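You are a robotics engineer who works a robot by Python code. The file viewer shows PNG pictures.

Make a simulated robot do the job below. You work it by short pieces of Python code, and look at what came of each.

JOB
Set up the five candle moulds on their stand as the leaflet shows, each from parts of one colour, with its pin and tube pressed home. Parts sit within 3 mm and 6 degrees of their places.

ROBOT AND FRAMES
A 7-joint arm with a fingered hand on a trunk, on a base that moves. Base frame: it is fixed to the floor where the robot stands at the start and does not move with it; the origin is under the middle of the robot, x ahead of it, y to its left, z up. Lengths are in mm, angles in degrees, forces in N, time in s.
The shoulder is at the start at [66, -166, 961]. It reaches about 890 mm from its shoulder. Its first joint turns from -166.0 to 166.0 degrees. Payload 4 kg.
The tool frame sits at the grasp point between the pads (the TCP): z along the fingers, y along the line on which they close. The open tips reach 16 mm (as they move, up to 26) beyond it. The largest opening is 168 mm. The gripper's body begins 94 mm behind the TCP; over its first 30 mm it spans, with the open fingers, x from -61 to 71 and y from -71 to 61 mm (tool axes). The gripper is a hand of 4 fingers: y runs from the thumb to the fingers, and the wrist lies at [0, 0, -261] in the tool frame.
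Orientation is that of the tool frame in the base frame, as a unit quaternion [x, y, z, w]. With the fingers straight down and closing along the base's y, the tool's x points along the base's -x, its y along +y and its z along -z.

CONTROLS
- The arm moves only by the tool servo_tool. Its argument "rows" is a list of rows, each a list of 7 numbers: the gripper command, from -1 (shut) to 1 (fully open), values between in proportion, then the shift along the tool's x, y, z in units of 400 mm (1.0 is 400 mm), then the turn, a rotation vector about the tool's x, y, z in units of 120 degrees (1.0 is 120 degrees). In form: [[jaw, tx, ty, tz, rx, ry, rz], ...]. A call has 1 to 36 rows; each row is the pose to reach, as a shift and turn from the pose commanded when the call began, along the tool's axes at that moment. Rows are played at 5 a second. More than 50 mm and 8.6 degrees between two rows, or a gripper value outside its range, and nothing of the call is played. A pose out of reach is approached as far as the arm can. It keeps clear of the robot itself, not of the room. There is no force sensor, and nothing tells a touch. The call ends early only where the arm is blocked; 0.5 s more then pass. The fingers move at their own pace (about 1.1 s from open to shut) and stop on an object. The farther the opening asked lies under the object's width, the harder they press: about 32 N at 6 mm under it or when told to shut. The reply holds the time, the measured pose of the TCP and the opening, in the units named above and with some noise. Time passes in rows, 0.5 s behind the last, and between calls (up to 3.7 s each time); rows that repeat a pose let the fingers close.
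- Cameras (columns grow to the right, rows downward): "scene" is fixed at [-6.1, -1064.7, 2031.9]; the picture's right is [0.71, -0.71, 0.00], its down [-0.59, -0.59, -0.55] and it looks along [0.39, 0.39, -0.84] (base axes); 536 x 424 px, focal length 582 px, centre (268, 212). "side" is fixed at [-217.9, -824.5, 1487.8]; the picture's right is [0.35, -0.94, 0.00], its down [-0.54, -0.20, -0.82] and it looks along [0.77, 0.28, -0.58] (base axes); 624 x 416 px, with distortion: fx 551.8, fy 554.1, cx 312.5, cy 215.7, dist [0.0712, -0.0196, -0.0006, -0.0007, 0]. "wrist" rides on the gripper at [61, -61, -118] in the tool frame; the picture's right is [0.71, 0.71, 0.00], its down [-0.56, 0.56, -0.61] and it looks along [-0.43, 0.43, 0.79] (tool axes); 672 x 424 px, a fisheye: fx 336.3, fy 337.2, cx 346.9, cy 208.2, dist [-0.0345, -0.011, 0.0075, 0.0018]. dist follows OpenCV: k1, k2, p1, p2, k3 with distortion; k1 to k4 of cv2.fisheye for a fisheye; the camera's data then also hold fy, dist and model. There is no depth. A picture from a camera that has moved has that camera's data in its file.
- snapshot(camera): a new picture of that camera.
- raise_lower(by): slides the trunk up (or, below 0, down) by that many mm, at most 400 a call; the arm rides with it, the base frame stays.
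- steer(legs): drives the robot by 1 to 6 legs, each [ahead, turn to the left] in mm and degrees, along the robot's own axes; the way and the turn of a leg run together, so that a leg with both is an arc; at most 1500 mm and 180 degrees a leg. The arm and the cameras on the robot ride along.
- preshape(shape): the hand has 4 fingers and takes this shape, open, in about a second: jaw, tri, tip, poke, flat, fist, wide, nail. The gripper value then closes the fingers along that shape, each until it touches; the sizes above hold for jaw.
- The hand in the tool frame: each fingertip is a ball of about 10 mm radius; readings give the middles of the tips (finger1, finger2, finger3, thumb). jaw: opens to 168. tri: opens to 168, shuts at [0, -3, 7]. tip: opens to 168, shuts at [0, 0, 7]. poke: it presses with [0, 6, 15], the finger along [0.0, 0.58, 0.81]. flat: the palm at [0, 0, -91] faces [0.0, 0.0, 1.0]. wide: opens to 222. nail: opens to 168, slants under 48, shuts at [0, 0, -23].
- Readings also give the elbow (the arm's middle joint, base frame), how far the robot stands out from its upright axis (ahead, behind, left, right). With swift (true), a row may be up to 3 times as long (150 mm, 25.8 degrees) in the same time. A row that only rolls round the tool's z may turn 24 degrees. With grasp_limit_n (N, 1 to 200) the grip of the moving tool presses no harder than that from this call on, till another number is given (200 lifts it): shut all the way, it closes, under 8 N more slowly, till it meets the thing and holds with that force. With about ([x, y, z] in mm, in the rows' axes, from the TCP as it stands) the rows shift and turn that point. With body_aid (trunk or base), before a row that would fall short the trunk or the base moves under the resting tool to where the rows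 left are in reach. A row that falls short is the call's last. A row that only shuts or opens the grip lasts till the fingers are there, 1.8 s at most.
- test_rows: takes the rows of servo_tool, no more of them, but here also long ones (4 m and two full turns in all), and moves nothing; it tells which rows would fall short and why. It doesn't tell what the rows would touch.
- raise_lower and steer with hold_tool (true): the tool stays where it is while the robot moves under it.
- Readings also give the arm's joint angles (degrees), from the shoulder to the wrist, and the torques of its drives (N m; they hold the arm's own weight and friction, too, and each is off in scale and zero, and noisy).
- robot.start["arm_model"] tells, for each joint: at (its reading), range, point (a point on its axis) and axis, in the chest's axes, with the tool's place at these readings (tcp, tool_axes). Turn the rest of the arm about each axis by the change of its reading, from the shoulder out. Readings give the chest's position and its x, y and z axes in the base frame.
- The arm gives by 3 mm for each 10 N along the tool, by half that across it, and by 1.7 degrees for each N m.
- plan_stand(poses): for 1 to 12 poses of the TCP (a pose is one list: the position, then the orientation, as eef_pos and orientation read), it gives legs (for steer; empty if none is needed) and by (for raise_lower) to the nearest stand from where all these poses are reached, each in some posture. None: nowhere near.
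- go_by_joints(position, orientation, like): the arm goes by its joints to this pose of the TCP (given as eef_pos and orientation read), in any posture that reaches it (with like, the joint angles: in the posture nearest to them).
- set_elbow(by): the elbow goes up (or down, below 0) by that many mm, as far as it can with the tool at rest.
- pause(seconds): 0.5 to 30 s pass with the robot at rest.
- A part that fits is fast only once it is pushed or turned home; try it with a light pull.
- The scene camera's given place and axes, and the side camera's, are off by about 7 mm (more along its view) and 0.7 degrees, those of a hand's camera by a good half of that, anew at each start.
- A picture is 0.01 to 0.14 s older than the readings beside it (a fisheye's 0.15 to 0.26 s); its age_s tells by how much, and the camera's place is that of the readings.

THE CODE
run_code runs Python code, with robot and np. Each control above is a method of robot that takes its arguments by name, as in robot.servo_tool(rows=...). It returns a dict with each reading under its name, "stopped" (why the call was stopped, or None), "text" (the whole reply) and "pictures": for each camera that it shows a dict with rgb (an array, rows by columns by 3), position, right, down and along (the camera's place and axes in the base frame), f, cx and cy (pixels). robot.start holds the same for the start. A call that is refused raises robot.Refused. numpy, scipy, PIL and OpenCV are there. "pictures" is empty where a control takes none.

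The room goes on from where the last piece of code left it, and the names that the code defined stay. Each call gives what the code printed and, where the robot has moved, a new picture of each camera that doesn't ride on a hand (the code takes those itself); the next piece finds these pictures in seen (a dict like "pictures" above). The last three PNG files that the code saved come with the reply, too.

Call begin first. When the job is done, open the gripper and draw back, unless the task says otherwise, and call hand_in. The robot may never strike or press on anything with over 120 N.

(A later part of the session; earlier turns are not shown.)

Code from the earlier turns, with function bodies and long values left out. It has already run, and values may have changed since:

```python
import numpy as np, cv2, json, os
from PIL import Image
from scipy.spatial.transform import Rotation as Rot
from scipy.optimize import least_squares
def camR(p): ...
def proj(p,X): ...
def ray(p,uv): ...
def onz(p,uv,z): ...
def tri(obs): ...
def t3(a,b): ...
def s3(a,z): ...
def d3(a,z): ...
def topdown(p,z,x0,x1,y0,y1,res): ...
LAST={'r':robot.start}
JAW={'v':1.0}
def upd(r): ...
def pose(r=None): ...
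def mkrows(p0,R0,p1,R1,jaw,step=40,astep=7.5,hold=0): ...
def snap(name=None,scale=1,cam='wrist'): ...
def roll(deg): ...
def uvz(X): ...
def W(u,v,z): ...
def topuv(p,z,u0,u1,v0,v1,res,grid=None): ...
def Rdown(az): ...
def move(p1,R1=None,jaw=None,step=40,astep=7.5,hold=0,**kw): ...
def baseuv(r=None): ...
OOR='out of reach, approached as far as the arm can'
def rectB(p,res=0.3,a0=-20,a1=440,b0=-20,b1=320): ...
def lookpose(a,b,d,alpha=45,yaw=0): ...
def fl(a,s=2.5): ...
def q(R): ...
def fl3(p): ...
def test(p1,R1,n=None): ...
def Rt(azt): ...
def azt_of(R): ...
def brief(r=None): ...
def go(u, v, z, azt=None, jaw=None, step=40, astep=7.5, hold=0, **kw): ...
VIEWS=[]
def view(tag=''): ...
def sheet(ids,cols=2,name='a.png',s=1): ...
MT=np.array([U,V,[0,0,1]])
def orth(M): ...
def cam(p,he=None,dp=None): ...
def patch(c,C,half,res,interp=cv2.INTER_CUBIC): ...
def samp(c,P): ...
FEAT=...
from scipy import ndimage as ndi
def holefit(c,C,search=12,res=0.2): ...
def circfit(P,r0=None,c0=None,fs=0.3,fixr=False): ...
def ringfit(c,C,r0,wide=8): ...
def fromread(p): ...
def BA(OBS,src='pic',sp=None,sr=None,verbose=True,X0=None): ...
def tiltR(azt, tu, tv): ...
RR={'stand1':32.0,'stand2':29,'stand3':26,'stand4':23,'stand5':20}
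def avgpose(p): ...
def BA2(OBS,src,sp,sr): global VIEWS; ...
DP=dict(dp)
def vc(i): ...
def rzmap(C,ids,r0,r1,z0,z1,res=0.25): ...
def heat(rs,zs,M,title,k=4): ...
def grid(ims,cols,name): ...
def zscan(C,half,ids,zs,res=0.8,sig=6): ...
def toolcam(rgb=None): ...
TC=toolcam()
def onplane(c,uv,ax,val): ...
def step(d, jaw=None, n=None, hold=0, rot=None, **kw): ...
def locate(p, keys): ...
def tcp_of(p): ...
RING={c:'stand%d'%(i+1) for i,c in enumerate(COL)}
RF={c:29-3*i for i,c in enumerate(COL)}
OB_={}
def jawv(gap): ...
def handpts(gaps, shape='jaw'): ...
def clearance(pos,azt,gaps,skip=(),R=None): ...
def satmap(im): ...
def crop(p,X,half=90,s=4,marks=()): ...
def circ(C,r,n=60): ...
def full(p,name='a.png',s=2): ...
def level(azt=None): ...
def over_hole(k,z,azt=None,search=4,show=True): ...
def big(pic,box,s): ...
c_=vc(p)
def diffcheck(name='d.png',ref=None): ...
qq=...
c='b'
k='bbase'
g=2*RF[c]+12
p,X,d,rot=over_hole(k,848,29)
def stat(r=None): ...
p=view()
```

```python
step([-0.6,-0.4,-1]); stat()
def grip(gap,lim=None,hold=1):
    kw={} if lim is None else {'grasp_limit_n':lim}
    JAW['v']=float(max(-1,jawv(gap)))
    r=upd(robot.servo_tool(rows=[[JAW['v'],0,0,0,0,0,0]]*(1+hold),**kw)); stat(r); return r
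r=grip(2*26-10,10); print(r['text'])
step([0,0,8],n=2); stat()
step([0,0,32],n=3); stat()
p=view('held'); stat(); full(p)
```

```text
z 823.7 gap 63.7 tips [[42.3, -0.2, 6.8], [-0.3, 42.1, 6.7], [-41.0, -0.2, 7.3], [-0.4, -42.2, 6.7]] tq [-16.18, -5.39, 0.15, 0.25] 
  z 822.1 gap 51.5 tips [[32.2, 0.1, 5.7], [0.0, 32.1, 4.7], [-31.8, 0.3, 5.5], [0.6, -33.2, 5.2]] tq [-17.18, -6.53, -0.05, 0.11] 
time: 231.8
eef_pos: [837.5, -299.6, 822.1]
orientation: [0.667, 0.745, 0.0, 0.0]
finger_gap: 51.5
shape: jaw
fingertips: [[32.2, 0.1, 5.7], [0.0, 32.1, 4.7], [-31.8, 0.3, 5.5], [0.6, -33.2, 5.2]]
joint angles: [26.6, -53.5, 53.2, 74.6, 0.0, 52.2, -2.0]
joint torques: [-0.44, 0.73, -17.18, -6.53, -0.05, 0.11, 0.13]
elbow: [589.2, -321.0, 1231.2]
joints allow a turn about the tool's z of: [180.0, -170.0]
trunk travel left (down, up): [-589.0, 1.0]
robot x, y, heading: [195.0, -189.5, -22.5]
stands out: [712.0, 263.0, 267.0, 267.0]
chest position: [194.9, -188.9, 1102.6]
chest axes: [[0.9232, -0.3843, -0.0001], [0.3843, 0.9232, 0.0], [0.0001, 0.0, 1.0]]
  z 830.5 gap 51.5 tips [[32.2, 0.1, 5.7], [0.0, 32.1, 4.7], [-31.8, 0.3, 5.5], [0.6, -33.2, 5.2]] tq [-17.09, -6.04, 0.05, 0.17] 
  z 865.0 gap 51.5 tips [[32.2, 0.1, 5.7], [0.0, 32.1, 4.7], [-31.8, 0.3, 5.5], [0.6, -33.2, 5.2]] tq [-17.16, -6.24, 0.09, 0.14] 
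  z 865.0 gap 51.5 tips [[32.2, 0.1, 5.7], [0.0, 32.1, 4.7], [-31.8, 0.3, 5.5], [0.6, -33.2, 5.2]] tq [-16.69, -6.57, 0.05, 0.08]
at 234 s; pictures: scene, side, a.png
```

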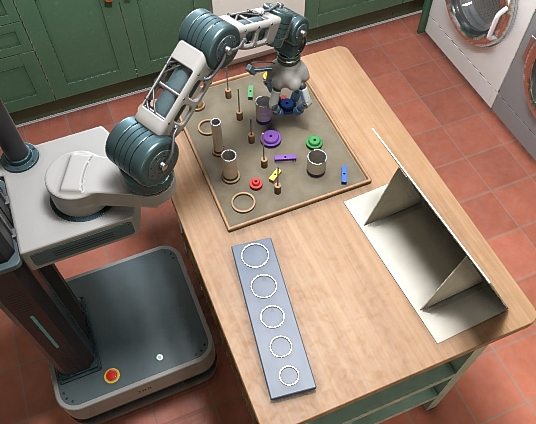

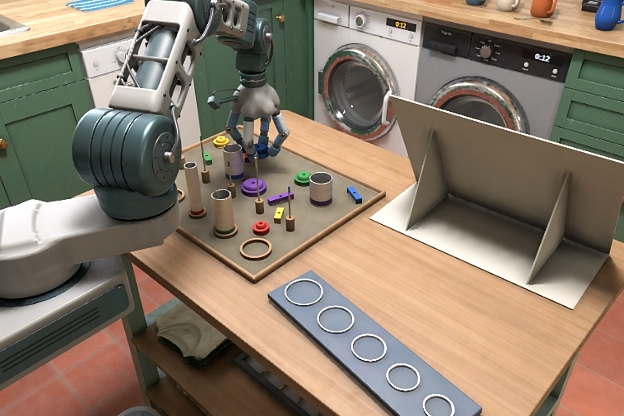

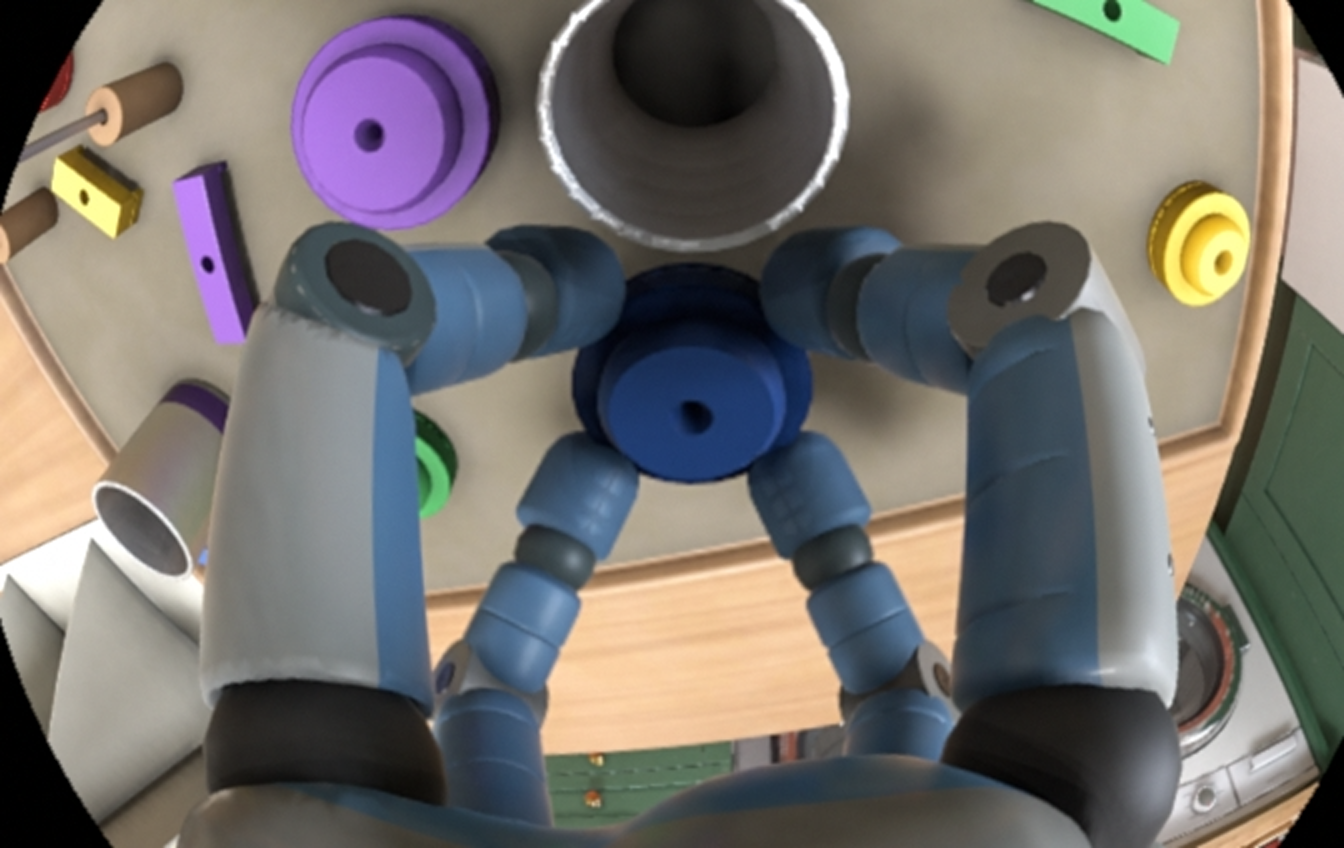

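```python
def edgepts(c,P,N,w=4.0,sign=0,chan=None):
    # P: 3D points, N: 3D outward normals; returns sub-pixel edge places along the normals
    uv=proj(c,P); n=proj(c,P+0.2*N)-uv; n/=np.linalg.norm(n,axis=1,keepdims=True)+1e-9
    s=np.arange(-w-1,w+1.01,0.25); Q=(uv[:,None,:]+n[:,None,:]*s[None,:,None]).astype(np.float32)
    im=np.sqrt(c['rgb'].astype(np.float32)+4)
    I=cv2.remap(im,Q[...,0],Q[...,1],cv2.INTER_CUBIC)
    G=ndi.gaussian_filter1d(I,2.0,axis=1,order=1)*4
    g=np.linalg.norm(G,axis=2) if chan is None else np.clip(G@np.array(chan,float),0,None)
    g[:,:4]=0; g[:,-4:]=0
    j=(g*np.exp(-0.5*(s/(w*1.2))**2)).argmax(1); j=np.clip(j,1,len(s)-2); i=np.arange(len(P))
    a,b,d=g[i,j-1],g[i,j],g[i,j+1]; off=np.clip(0.5*(a-d)/np.minimum(a-2*b+d,-1e-6),-1,1)
    ok=(uv[:,0]>3)&(uv[:,0]<668)&(uv[:,1]>3)&(uv[:,1]<420)&(j>4)&(j<len(s)-5)
    return uv+n*(s[j]+off*.25)[:,None],n,b*ok
def handmask(gaps,grow=0):
    S=handpts(gaps)[:72]; M=np.full((424,672),1e4,np.float32)
    th=np.linspace(0,2*np.pi,24)
    for x in sorted(S,key=lambda x:-np.linalg.norm(x[:3]-TC['position'])):
        d=x[:3]-TC['position']; L=np.linalg.norm(d); d/=L; a=np.cross(d,[0,0,1]); a/=np.linalg.norm(a); b=np.cross(d,a)
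        P=proj(TC,x[:3]+(x[3]+grow)*(np.cos(th)[:,None]*a+np.sin(th)[:,None]*b))
        cv2.fillConvexPoly(M,np.round(P).astype(np.int32),float(L-x[3]))
    return M
def bodyfit(c,circles,X0,ax0=(0,0,1),mask=None,sz=3.0,st=1e-3,sxy=5.0,ws=(5,3,2),thr=0.12):
    # circles: (r,h,side) side: 0 all, +1 the half facing the camera, -1 the far half
    X0=np.array(X0,float); ax0=np.array(ax0,float); ax0/=np.linalg.norm(ax0)
    e1=np.cross(ax0,[0,1,0]); e1/=np.linalg.norm(e1); e2=np.cross(ax0,e1)
    def model(x):
        Rm=Rot.from_rotvec(np.radians(x[3])*e1+np.radians(x[4])*e2); a,b,ax=Rm.apply([e1,e2,ax0]); Ps=[];Ns=[];ids=[]
        for ci,(r,h,side,*ch) in enumerate(circles):
            n=int(np.clip(r*5,24,90)); th=np.linspace(0,2*np.pi,n,endpoint=False); N=np.cos(th)[:,None]*a+np.sin(th)[:,None]*b
            if side:
                v=c['position']-X0; v=v-ax0*(v@ax0); v/=np.linalg.norm(v); N0=np.cos(th)[:,None]*e1+np.sin(th)[:,None]*e2
                N=N[(N0@v)*np.sign(side)>(0.3 if abs(side)==1 else -0.1)]
            Ps.append(X0+x[:3]+ax*h+r*N); Ns.append(N); ids+= [ci]*len(N)
        return np.vstack(Ps),np.vstack(Ns),ax,np.array(ids)
    x=np.zeros(5)
    for w in ws:
        P,N,ax,ids=model(x); E=np.zeros((len(P),2)); n=E.copy(); g=np.zeros(len(P))
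        for ci,cc in enumerate(circles):
            m=ids==ci; E[m],n[m],g[m]=edgepts(c,P[m],N[m],w,chan=cc[3] if len(cc)>3 else None)
        ok=g>thr
        if mask is not None:
            q=np.clip(np.round(proj(c,P)).astype(int),0,[671,423]); ok&=mask[q[:,1],q[:,0]]>np.linalg.norm(P-c['position'],axis=1)+3
        def f(x):
            e=((proj(c,model(x)[0])-E)*n).sum(1)[ok]
            return np.concatenate([e/0.4,3*x[:3]/[sxy,sxy,sz],3*x[3:]/st])
        x=least_squares(f,x,loss='cauchy' if w<4 else 'soft_l1',f_scale=1.5 if w<4 else 3).x
    P,N,ax,ids=model(x); e=((proj(c,P)-E)*n).sum(1)
    info={'n':[(int((ok&(ids==i)&(abs(e)<0.8)).sum()),int((ok&(ids==i)).sum()),round(float(np.median(e[ok&(ids==i)])),2) if (ok&(ids==i)).any() else None) for i in range(len(circles))],'P':P,'ok':ok,'E':E}
    return X0+x[:3],ax,info
def showfit(c,X,info,half=80,s=5):
    uv=proj(c,X)[0]; M=np.array([[s,0,half*s-uv[0]*s],[0,s,half*s-uv[1]*s]],float)
    rgb=(255*(c['rgb']/255.)**0.65).astype(np.uint8)
    im=cv2.warpAffine(rgb,M,(2*half*s,2*half*s),flags=cv2.INTER_CUBIC)
    for inf in (info if isinstance(info,list) else [info]):
        q=proj(c,inf['P'])@M[:,:2].T+M[:,2]
        for (x,y),o in zip(q,inf['ok']): cv2.circle(im,(int(round(x)),int(round(y))),1,(255,255,255) if o else (255,0,0),-1)
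    return im
def basecirc(c): return [(3.9,0,0),(RF[c]-9,0,0),(RF[c],-7.6,-1),(RF[c],-19.6,1)]
p=VIEWS[-1]; tc=toolcam(p['rgb']); M=handmask((52,52))
Xh,ax,info=bodyfit(tc,basecirc('b'),[0,0,-2.3],(0,0,-1),M,st=3); print(Xh,np.degrees(ax[:2]),info['n'])
Image.fromarray(showfit(tc,Xh,info)).save('b.png')
step([0,0,135]); 
go(640,-380,1000,0); go(*FEAT['stand2'][:2],900,-7); brief()
p=view('ring'); full(p)
```

```text
[-0.08 -0.27 -4.09] [ 0.89 -3.03] [(12, 22, 0.08), (68, 83, -0.01), (0, 2, 0.25), (16, 16, -0.12)]
t 239.9 uvz [ 627.73 -420.07  897.7 ] tilt [0.14 0.18] azt -7.2 gap 51.3 J [82.6, -53.7, 17.2, 120.0, -0.3, 42.8, -21.2] trunk 1.0
at 240 s; pictures: scene, side, b.png, a.png
```

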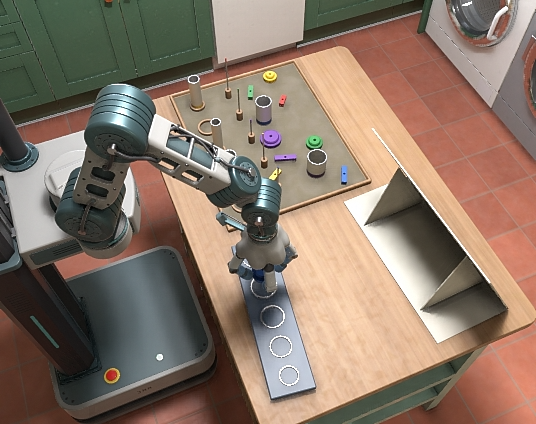

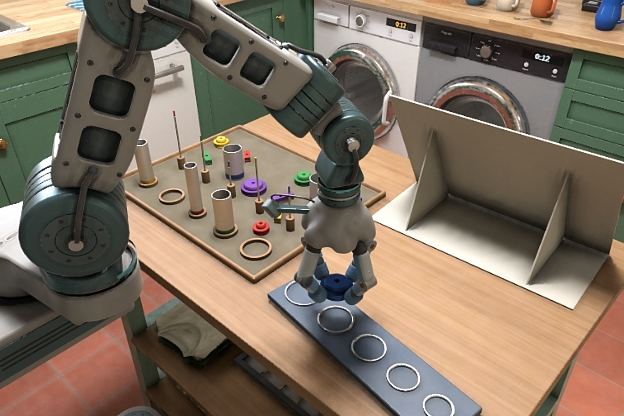

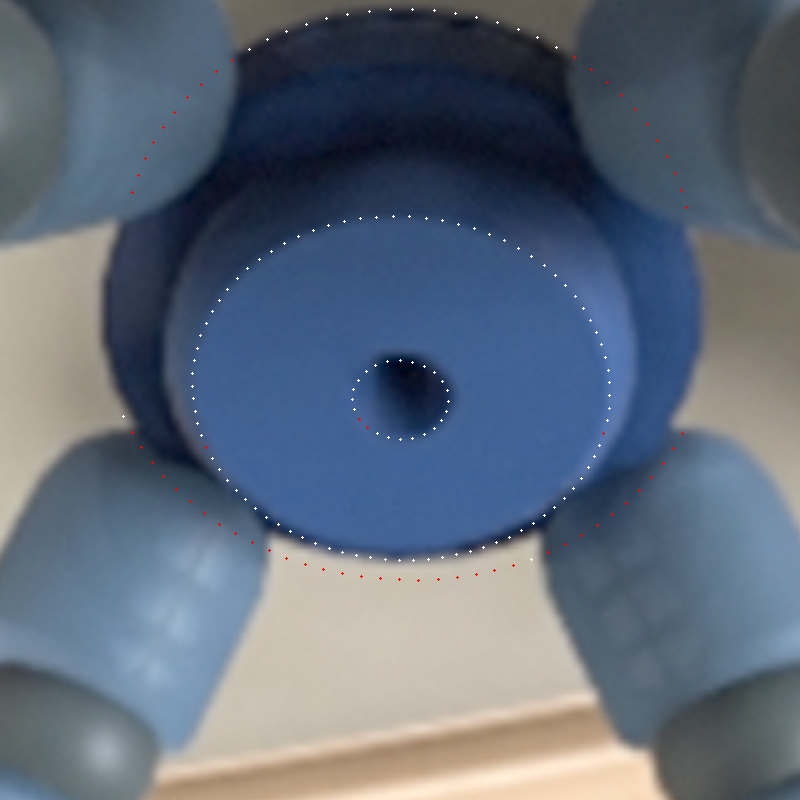

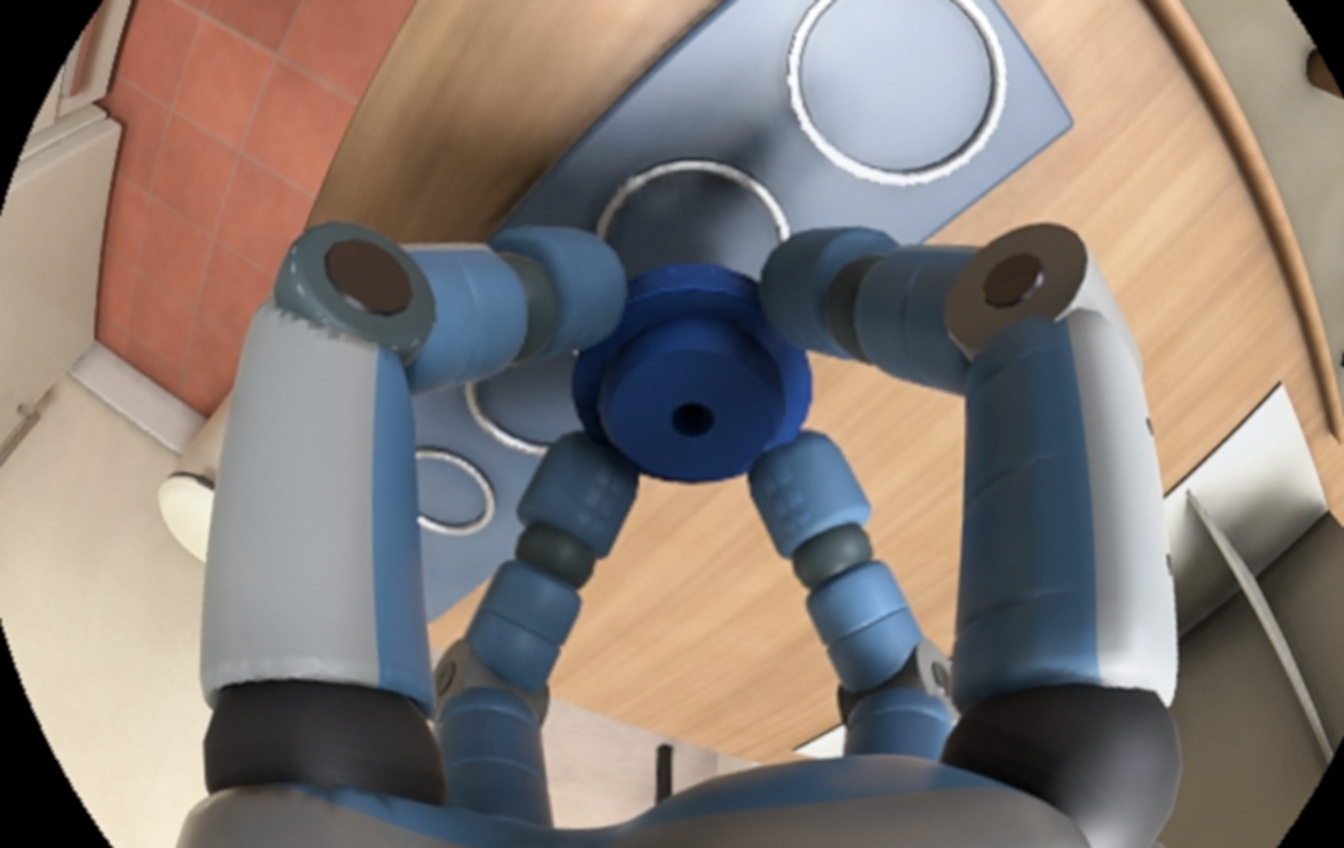

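```python
def addmask(M,X,r,z0,z1):
    # a held cylinder (tool frame) into the depth mask
    P=np.vstack([circ([X[0],X[1],z0],r,30),circ([X[0],X[1],z1],r,30)]); q=proj(TC,P).astype(np.float32)
    M=M.copy(); cv2.fillConvexPoly(M,np.round(cv2.convexHull(q)).astype(np.int32),50.); return M
def ridgepts(c,C,r0,w,mask):
    th=np.radians(np.arange(0,360,4)); D=np.stack([np.cos(th),np.sin(th),0*th],1); rs=np.arange(r0-w,r0+w,0.1)
    Q=C+D[:,None,:]*rs[None,:,None]; I=samp(c,Q); ok=~np.isnan(I).any((1,2)); g=np.nan_to_num(I).min(2)
    for jj in (0,len(rs)//2,-1):
        q=np.clip(np.round(proj(c,Q[:,jj])).astype(int),0,[671,423]); ok&=(mask[q[:,1],q[:,0]]>9000)&(q[:,1]<385)
    gs=ndi.gaussian_filter1d(g,8,axis=1); j=gs.argmax(1); rr=np.zeros(len(th))
    for i in range(len(th)):
        lo=max(np.percentile(g[i,:max(j[i],1)],20),np.percentile(g[i,j[i]:],20)); wv=np.clip(g[i]-(lo+gs[i,j[i]])/2,0,None)*(abs(rs-rs[j[i]])<3)
        rr[i]=(wv*rs).sum()/max(wv.sum(),1e-6); ok[i]&=(gs[i,j[i]]>lo*1.12+4)
    ok&=rr>0
    return (C+D*rr[:,None])[ok]
def locate2(p,mask,keys=None,verbose=True):
    keys=keys or list(RR); pa=avgpose(p); x=np.zeros(6); sc=np.array([1,1,1,1e-3,1e-3,1e-3])
    for w in (5,3.5):
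        c=cam(pa,None,x*sc); D=[];K=[]
        for k in keys:
            P=ridgepts(c,FEAT[k],RR[k],w,mask)
            if len(P)>8: d=P-c['position']; D.append(d@camR(c).T); K+=[k]*len(P)
        D=np.vstack(D); Cs=np.array([FEAT[k] for k in K]); rs=np.array([RR[k] for k in K])-0.05
        def f(x):
            c=cam(pa,None,x*sc); d=D@camR(c); P=c['position']+d*((Cs[:,2]-c['position'][2])/d[:,2])[:,None]
            return np.concatenate([(np.linalg.norm((P-Cs)[:,:2],axis=1)-rs)/0.35,x[:3]/1.0*3,x[3:]/1.0*3])
        x=least_squares(f,x,loss='soft_l1',f_scale=1.5).x
    e=f(x)[:-6]*.35; DP[p['id']]=x*sc
    if verbose: print('  locate',{k[-1]:K.count(k) for k in keys},'mad %.2f'%np.median(abs(e)),'dp',x[:3])
    return np.median(abs(e))
def over_ring(c,Xh,z,azt,p=None):
    p=p or view('ring'); M=addmask(handmask((2*RF[c],)*2,1),Xh,RF[c]+1,Xh[2],Xh[2]+21)
    locate2(p,M); t,Rw=tcp_of(p); B=t+Rw@(Xh+[0,0,19.6])
    d=np.array([*(FEAT[RING[c]]-B)[:2],z-B[2]]); rot=level(azt); print(' view',p['id'],'tcp',t,'bottom',B,'need',d,'rot',rot)
    return p,d,rot
Xh=np.array([-0.2,-0.1,-3.8])
p,d,rot=over_ring('b',Xh,840,-7,VIEWS[-1]); step(d,rot=rot,n=3)
p,d,rot=over_ring('b',Xh,826,-7); step(d,rot=rot,n=2)
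p,d,rot=over_ring('b',Xh,826,-7); stat(); full(p)
```

```text
locate {'1': 67, '2': 36, '3': 18, '4': 44, '5': 0} mad 0.12 dp [-0.19 -0.35  0.35]
 view 42 tcp [ 627.69 -421.12  899.02] bottom [ 627.6  -421.29  883.22] need [  0.1   -0.14 -43.22] rot [-0.05  0.11  0.2 ]
  locate {'1': 51, '2': 20, '3': 25, '4': 9, '5': 0} mad 0.14 dp [ 0.09 -0.39 -0.58]
 view 43 tcp [ 628.3  -421.07  856.2 ] bottom [ 628.21 -421.24  840.4 ] need [ -0.52  -0.19 -14.4 ] rot [-0.06  0.14  0.18]
  locate {'1': 48, '2': 0, '3': 22, '4': 0, '5': 0} mad 0.22 dp [-1.3  -0.47 -0.8 ]
 view 44 tcp [ 627.61 -420.76  841.78] bottom [ 627.51 -420.93  825.98] need [ 0.19 -0.5   0.02] rot [-0.08  0.08 -0.28]
  z 841.7 gap 51.0 tips [[32.2, 0.1, 5.7], [-0.4, 31.4, 6.0], [-31.8, 0.3, 5.5], [0.3, -33.5, 5.6]] tq [-12.03, -5.11, 0.06, 0.12]
at 243 s; pictures: scene, side, a.png
```

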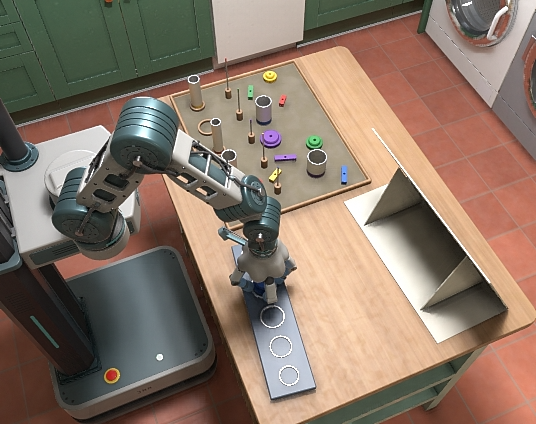

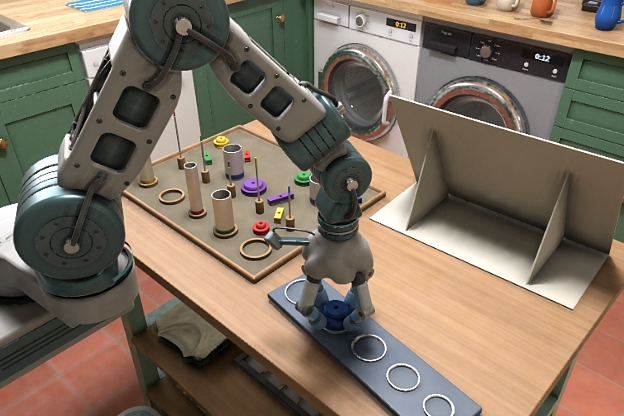

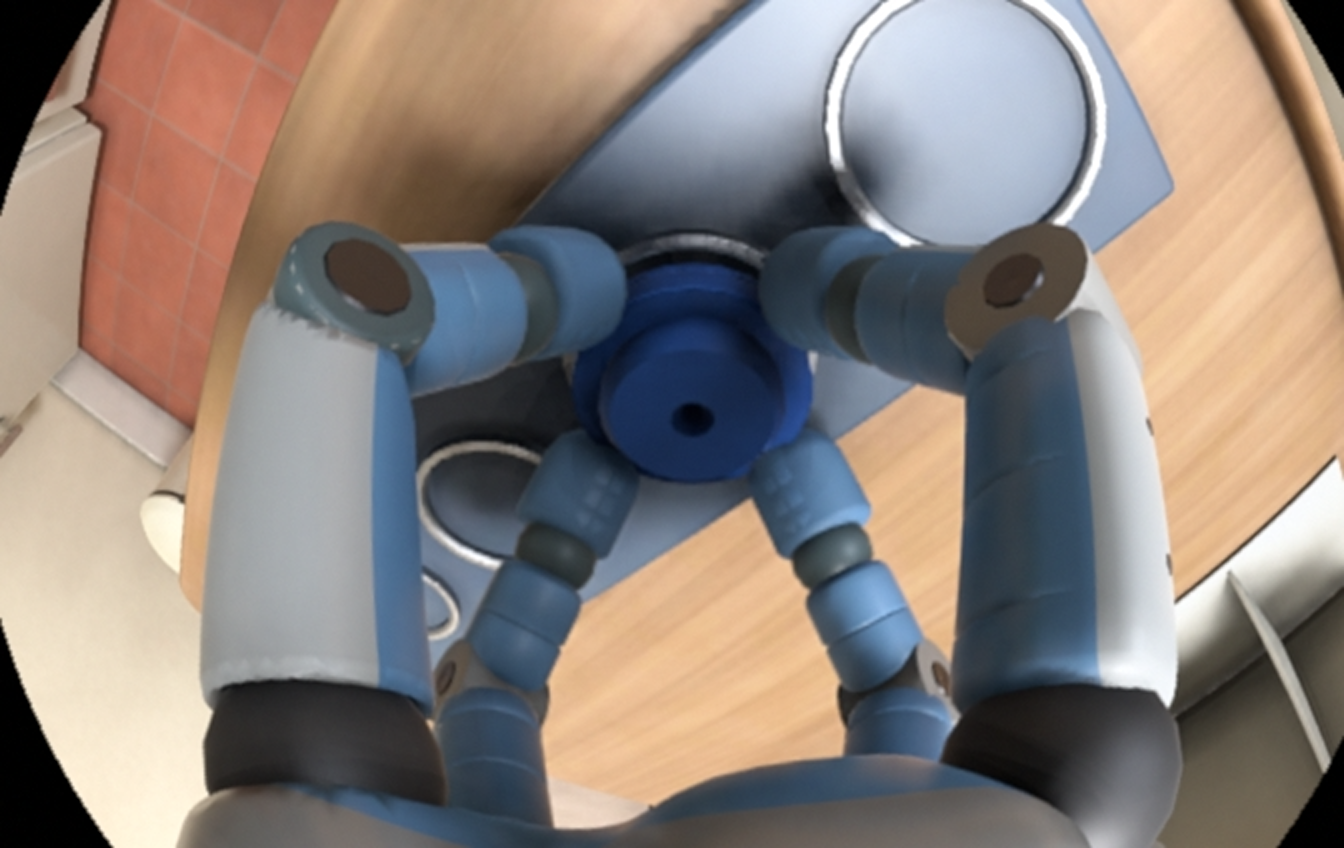

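```python
AM=robot.start['arm_model']
def jac(r):
    q=np.radians(np.array(r['joint angles'])-AM['at']); R=Rot.identity(); t=np.zeros(3); pts_=[];axs=[]
    for i in range(7):
        a=R.apply(AM['axis'][i]); p0=R.apply(AM['point'][i])+t; pts_.append(p0); axs.append(a)
        Ri=Rot.from_rotvec(a*q[i]); t=Ri.apply(t-p0)+p0; R=Ri*R
    tcp=R.apply(AM['tcp'])+t; Cx=MT@np.array(r['chest axes']).T
    return np.array([Cx@np.cross(a,(tcp-p0)/1000) for a,p0 in zip(axs,pts_)]),np.array([Cx@a for a in axs])
TSD=np.array([.12,.12,.18,.14,.05,.04,.04])
def torq(n=2,first=None):
    T=[(first or LAST['r'])['joint torques']]
    for i in range(n-1): T.append(upd(robot.pause(seconds=0.5))['joint torques'])
    return np.mean(T,0)
def force(T,T0,zt=10):
    # force on the tool (table frame), acting zt mm below the TCP
    Jv,Jw=jac(LAST['r']); J=Jv+np.cross(Jw,[0,0,-zt/1000])
    return -np.linalg.lstsq(J/TSD[:,None],(T-T0)/TSD,rcond=None)[0]
def probe(dz,nmax,flim,zt=10,n=2,T0=None,d0=(0,0),verbose=True):
    T0=torq(4) if T0 is None else T0; tot=0
    for i in range(nmax):
        r=step([*(d0 if i==0 else (0,0)),-dz]); tot+=dz; F=force(torq(n),T0,zt)
        if verbose: print('  down %.1f z %.1f F'%(tot,r['eef_pos'][2]),F,'gap',r['finger_gap'],[t[2] for t in r['fingertips']])
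        if F[2]>flim or r['stopped']: break
    return tot,F,T0
tot,F,T0=probe(1.5,7,3.0,d0=(0.2,-0.5))
p=view('seat'); full(p)
```

```text
down 1.5 z 839.8 F [-0.08  0.2   0.47] gap 50.3 [5.7, 6.0, 5.5, 6.5]
  down 3.0 z 838.8 F [-0.09  0.21 -0.18] gap 50.3 [5.7, 6.0, 5.5, 6.5]
  down 4.5 z 836.4 F [ 0.04 -0.03 -0.55] gap 50.3 [5.7, 6.0, 5.5, 6.5]
  down 6.0 z 835.5 F [ 0.08 -0.01 -0.62] gap 50.3 [5.7, 6.0, 5.5, 6.5]
  down 7.5 z 835.3 F [-0.04 -0.77  1.43] gap 50.3 [5.7, 6.0, 5.5, 6.5]
  down 9.0 z 834.9 F [-0.39 -0.22  5.49] gap 50.3 [5.7, 6.0, 5.5, 6.5]
at 253 s; pictures: scene, side, a.png
```

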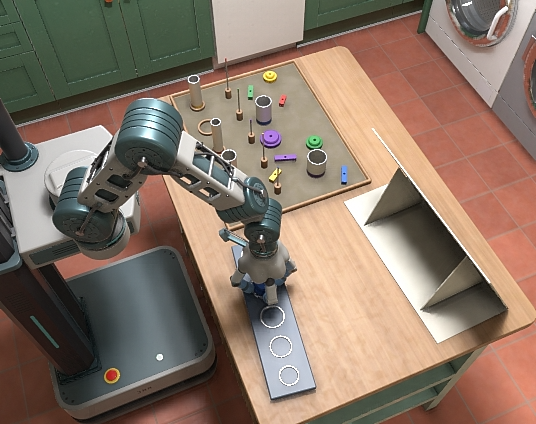

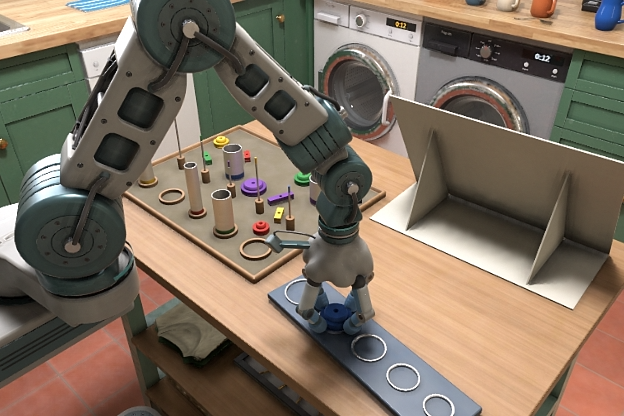

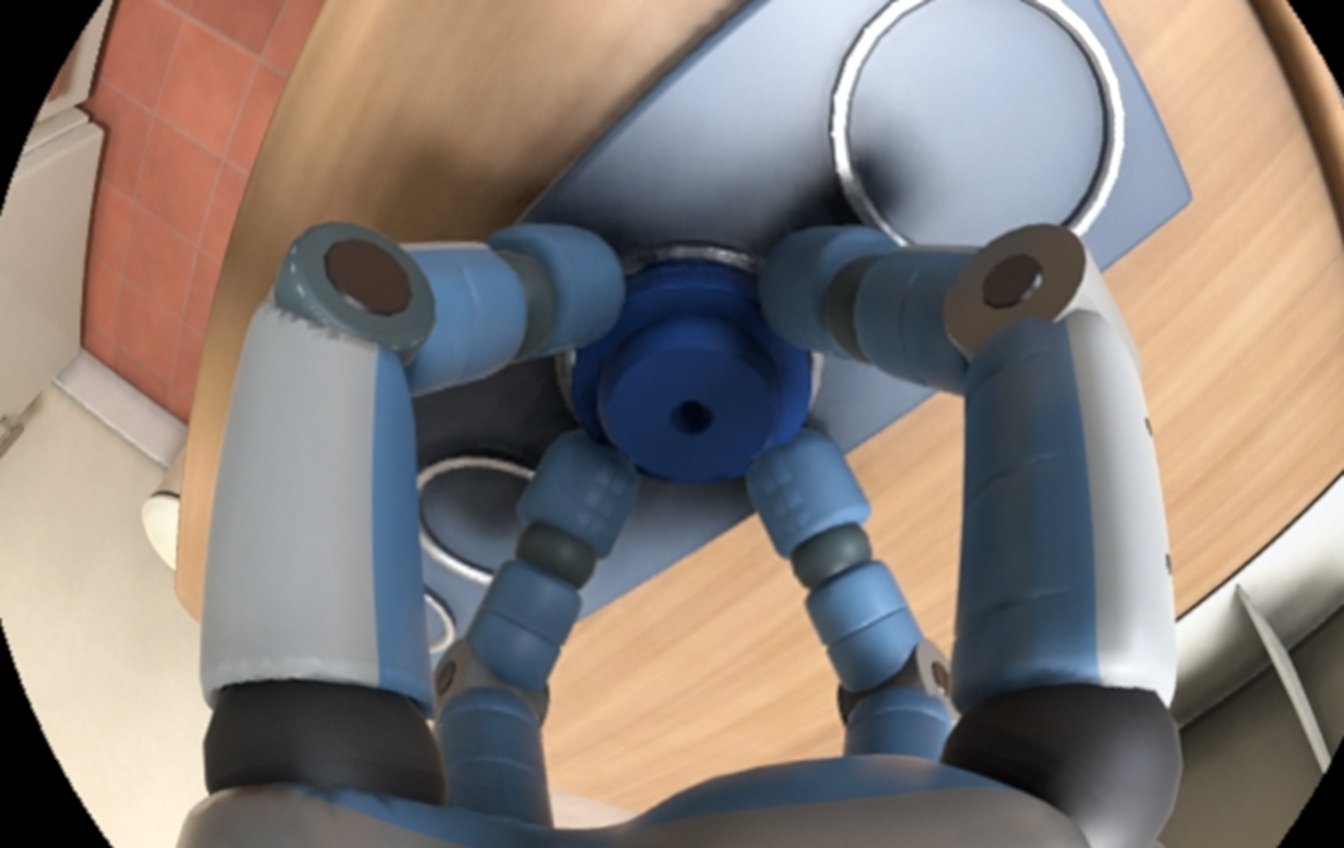

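```python
step([0,0,1.3]); grip(64,hold=1); step([0,0,12],n=2); step([0,0,40],n=2)
p=view('check'); M=handmask((64,64),1); locate2(p,M,['stand1','stand3','stand4','stand5'])
c_=vc(p); X,qq=holefit(c_,[*FEAT['stand2'][:2],838.3],4); print(X,X-FEAT['stand2'],qq)
X,ax,info=bodyfit(c_,[(3.9,0,0),(17,0,0),(26,-9.6,0)],X,mask=M); print(X,info['n'])
Image.fromarray(showfit(c_,X,info,70,6)).save('b.png')
OB_['bbase']=(*FEAT['stand2'][:2],26,839)
```

```text
z 834.3 gap 62.7 tips [[40.6, -0.2, 6.4], [0.2, 41.5, 7.3], [-41.5, -1.5, 7.3], [0.4, -40.9, 6.7]] tq [-12.01, -4.73, 0.03, 0.05] 
  locate {'1': 66, '3': 47, '4': 43, '5': 0} mad 0.18 dp [-0.05  0.25 -0.58]
[ 627.76 -419.21  838.3 ] [ 0.06  2.23 18.13] 0.6306719573108226
[ 623.96 -414.88  849.35] [(12, 24, 0.28), (41, 70, -0.45), (32, 65, 0.74)]
at 257 s; pictures: scene, side, b.png
```

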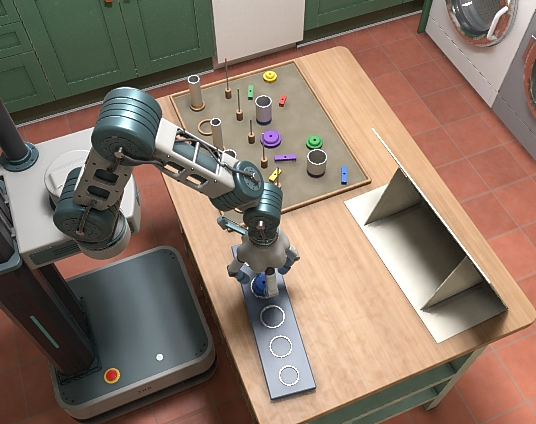

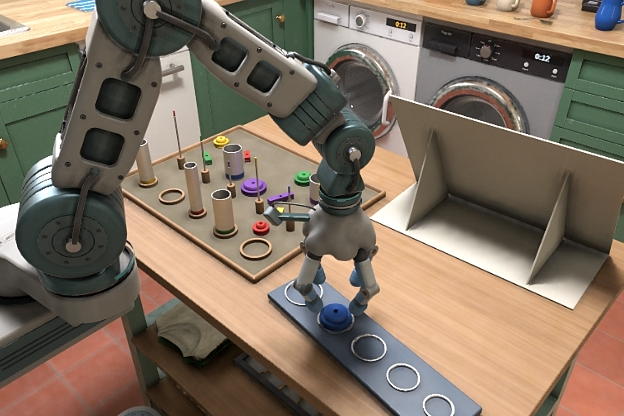

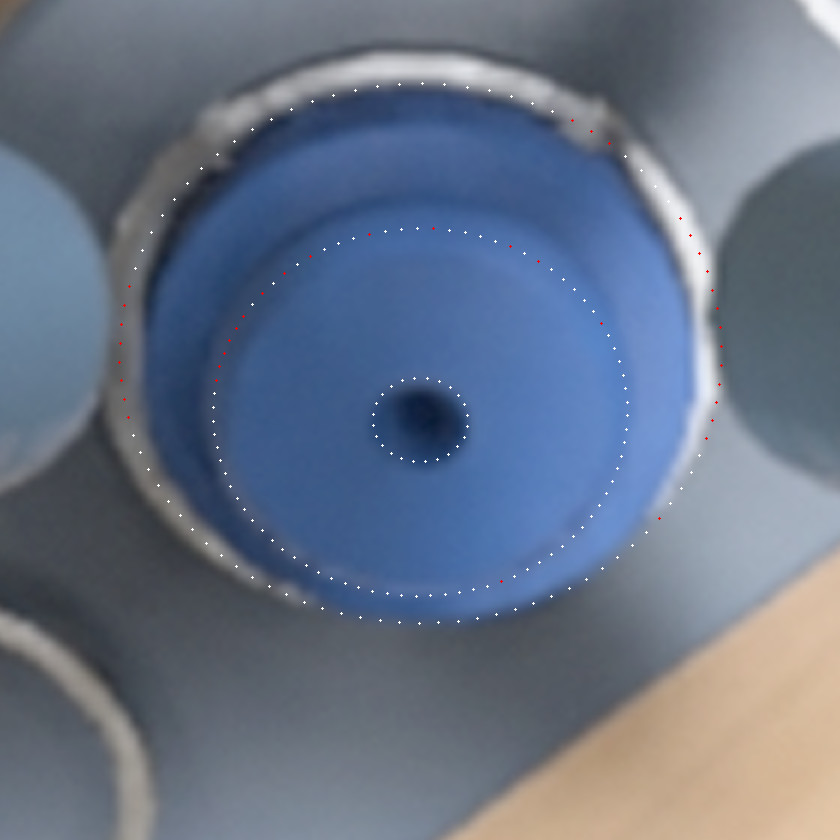

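```python
ids=[VIEWS[-1]['id']]
for a,du,dv in [(-100,0,0),(80,0,0)]:
    go(FEAT['stand2'][0]+du,FEAT['stand2'][1]+dv,885,a,jaw=jawv(120)); p=view('check'); locate2(p,handmask((120,120),1),['stand1','stand3','stand4','stand5']); ids.append(p['id'])
ob=[]
for i in ids:
    c_=vc(i); X,qq=holefit(c_,[*FEAT['stand2'][:2],838.3],4); ob.append((c_,proj(c_,X)[0])); print(X-FEAT['stand2'])
X,e=tri(ob); print(X,X-FEAT['stand2'],e)
rs,zs,M=rzmap(X,ids,1,34,812,846); h1=heat(rs,zs,M,'b placed')
rs,zs,M=rzmap(FEAT['pbase'],[34,35,36,37,38,39,41,3,6,1],1,34,799,833); h2=heat(rs,zs,M,'p tray')
grid([h1,h2],2,'b.png')
grid([patch(vc(i),[*FEAT['stand2'][:2],828.5],36,0.14) for i in ids],3,'a.png')
```

```text
locate {'1': 47, '3': 90, '4': 33, '5': 0} mad 0.26 dp [-0.72  0.21 -0.31]
  locate {'1': 85, '3': 59, '4': 33, '5': 0} mad 0.12 dp [0.18 0.05 0.08]
[ 0.06  2.23 18.13]
[ 1.32  2.05 18.13]
[-0.34  0.17 18.13]
[ 628.3  -420.23  835.99] [ 0.61  1.2  15.82] [[-0.4, -0.1], [0.6, -0.2], [0.5, 0.3]]
at 267 s; pictures: scene, side, b.png, a.png
```

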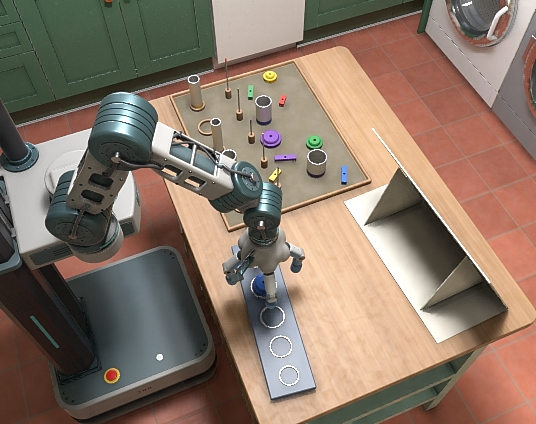

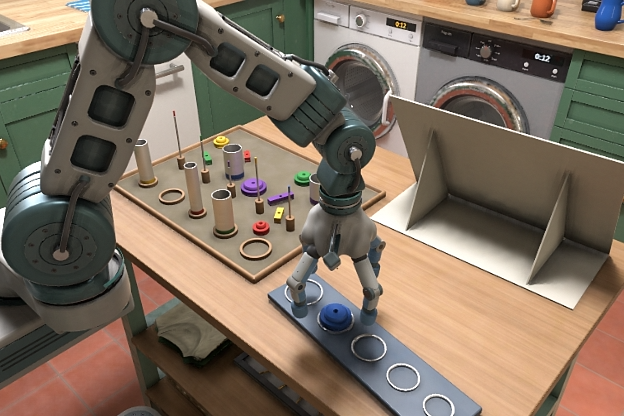

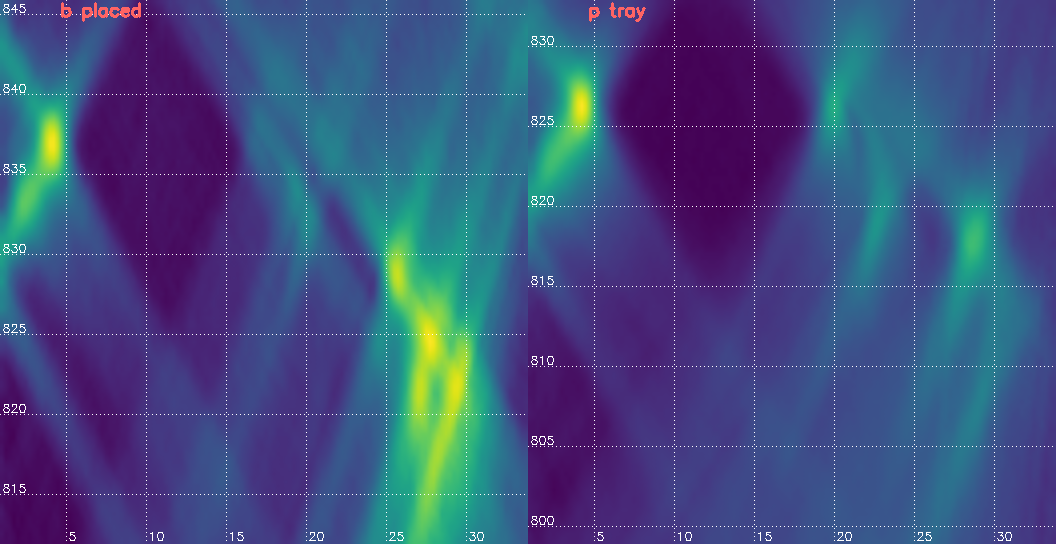

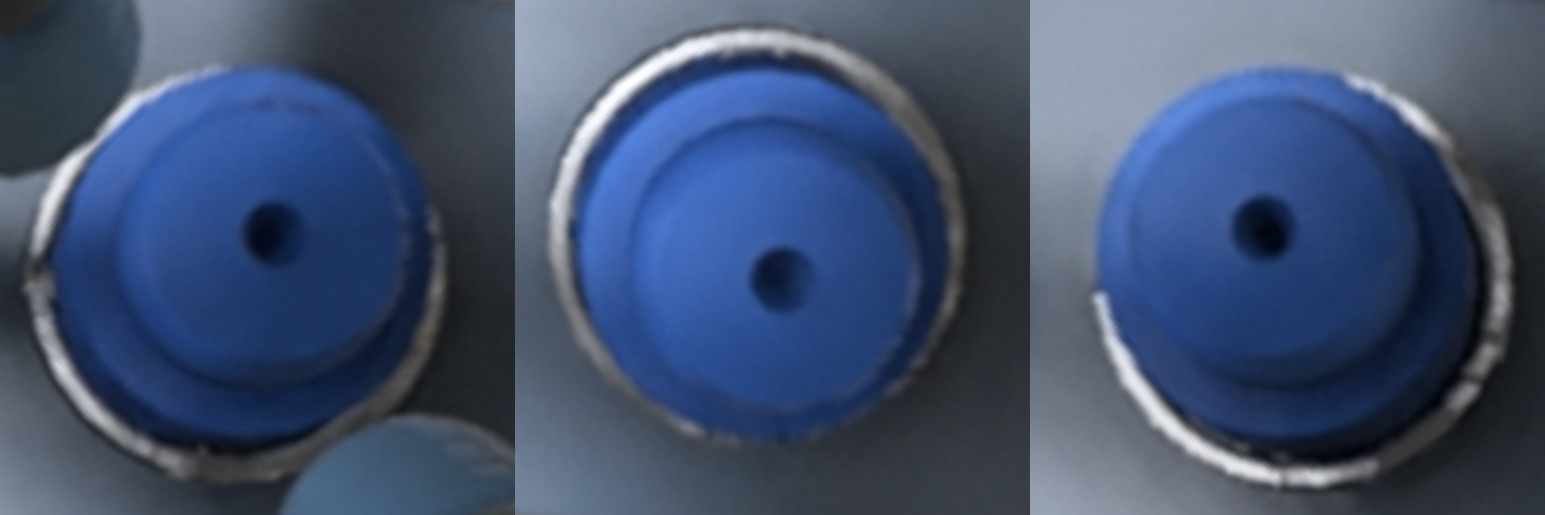

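```python
ZS=817.0; ZB=837.0
def check(r):
    if r['stopped'] or OOR in r: raise RuntimeError('move: %s %s'%(r['stopped'],r.get(OOR)))
    return r
def pick_base(c,azt,extra=12,via=None):
    k=c+'base'; g=2*RF[c]+extra
    print('clear',clearance([*FEAT[k][:2],823],azt,(g,g),[k]))
    t=uvz(pose()[0]); check(go(t[0],t[1],1000)); check(go(*FEAT[k][:2],1000,azt,jaw=jawv(g)))
    p,X,d,rot=over_hole(k,985,azt) if via else (None,)*4
    if via: check(step(d,rot=rot))
    t=uvz(pose()[0]); check(step([0,0,900-t[2]],n=5))
    for z in (870,846,826):
        p,X,d,rot=over_hole(k,z,azt)
        if np.hypot(*d[:2])>4: raise RuntimeError('part not where expected')
        check(step(d,rot=rot,n=3))
    p,X,d,rot=over_hole(k,826,azt)
    if np.hypot(*d[:2])>2.5: raise RuntimeError('part not where expected')
    tot,F,T0=probe(1.0,5,1.6,d0=d[:2] if np.hypot(*d[:2])>0.7 else (0,0))
    step([0,0,0.3*max(F[2],0)])
    grip(2*RF[c]-10,10); check(step([0,0,8],n=2)); check(step([0,0,22],n=2)); stat()
    p=view('held'); tc=toolcam(p['rgb']); M=handmask((2*RF[c],)*2)
    Xh,ax,info=bodyfit(tc,[(4.0,0,0),(RF[c]-9,0,0),(RF[c],-20,1)],[0,0,-3.2],(0,0,-1),M,st=0.5,sz=0.7); print('in hand',Xh,np.degrees(ax[:2]),info['n'])
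    Image.fromarray(showfit(tc,Xh,info)).save('b.png'); full(p); return Xh
Xh=pick_base('p',30)
```

```text
clear (13.0, 'btube')
 view 49 hole-map [0.87 0.34] q 0.57 tcp [813.81 -10.65 900.64] need [  1.78  -1.6  -30.64] rot [-0.04  0.06 -0.13]
 view 50 hole-map [0.69 0.95] q 0.58 tcp [816.05 -11.95 869.2 ] need [ -0.63   0.31 -23.2 ] rot [-0.04  0.1  -0.11]
 view 51 hole-map [0.83 0.74] q 0.59 tcp [814.98 -11.75 846.02] need [  0.58  -0.09 -20.02] rot [-0.07  0.09 -0.1 ]
 view 52 hole-map [1.14 0.54] q 0.47 tcp [816.07 -12.49 827.04] need [-0.21  0.45 -1.04] rot [ 0.07 -0.01  0.37]
  down 1.0 z 826.9 F [-0.12 -0.13  0.17] gap 68.9 [7.3, 6.6, 7.7, 7.7]
  down 2.0 z 824.5 F [-0.12 -0.11  0.24] gap 68.9 [7.3, 6.6, 7.7, 7.7]
  down 3.0 z 822.7 F [-0.21 -0.06  0.48] gap 68.9 [7.3, 6.6, 7.7, 7.7]
  down 4.0 z 822.2 F [-0.14 -0.2   1.39] gap 69.0 [7.3, 6.6, 7.7, 7.7]
  down 5.0 z 824.5 F [ 0.02 -0.33  2.9 ] gap 69.4 [7.3, 7.0, 7.7, 7.7]
  z 822.0 gap 55.8 tips [[35.2, -0.4, 6.5], [0.0, 33.7, 5.9], [-34.8, -0.7, 5.3], [-0.4, -35.9, 6.0]] tq [-15.17, -5.4, 0.12, -0.07] 
  z 852.5 gap 55.8 tips [[35.2, -0.4, 6.5], [0.0, 33.7, 5.9], [-34.8, -0.7, 5.3], [-0.4, -35.9, 6.0]] tq [-14.74, -6.33, 0.08, 0.16] 
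in hand [-0.13 -0.24 -3.39] [ 1.1  -1.93] [(17, 24, 0.25), (67, 85, -0.12), (15, 17, 0.1)]
at 288 s; pictures: scene, side, b.png, a.png
```

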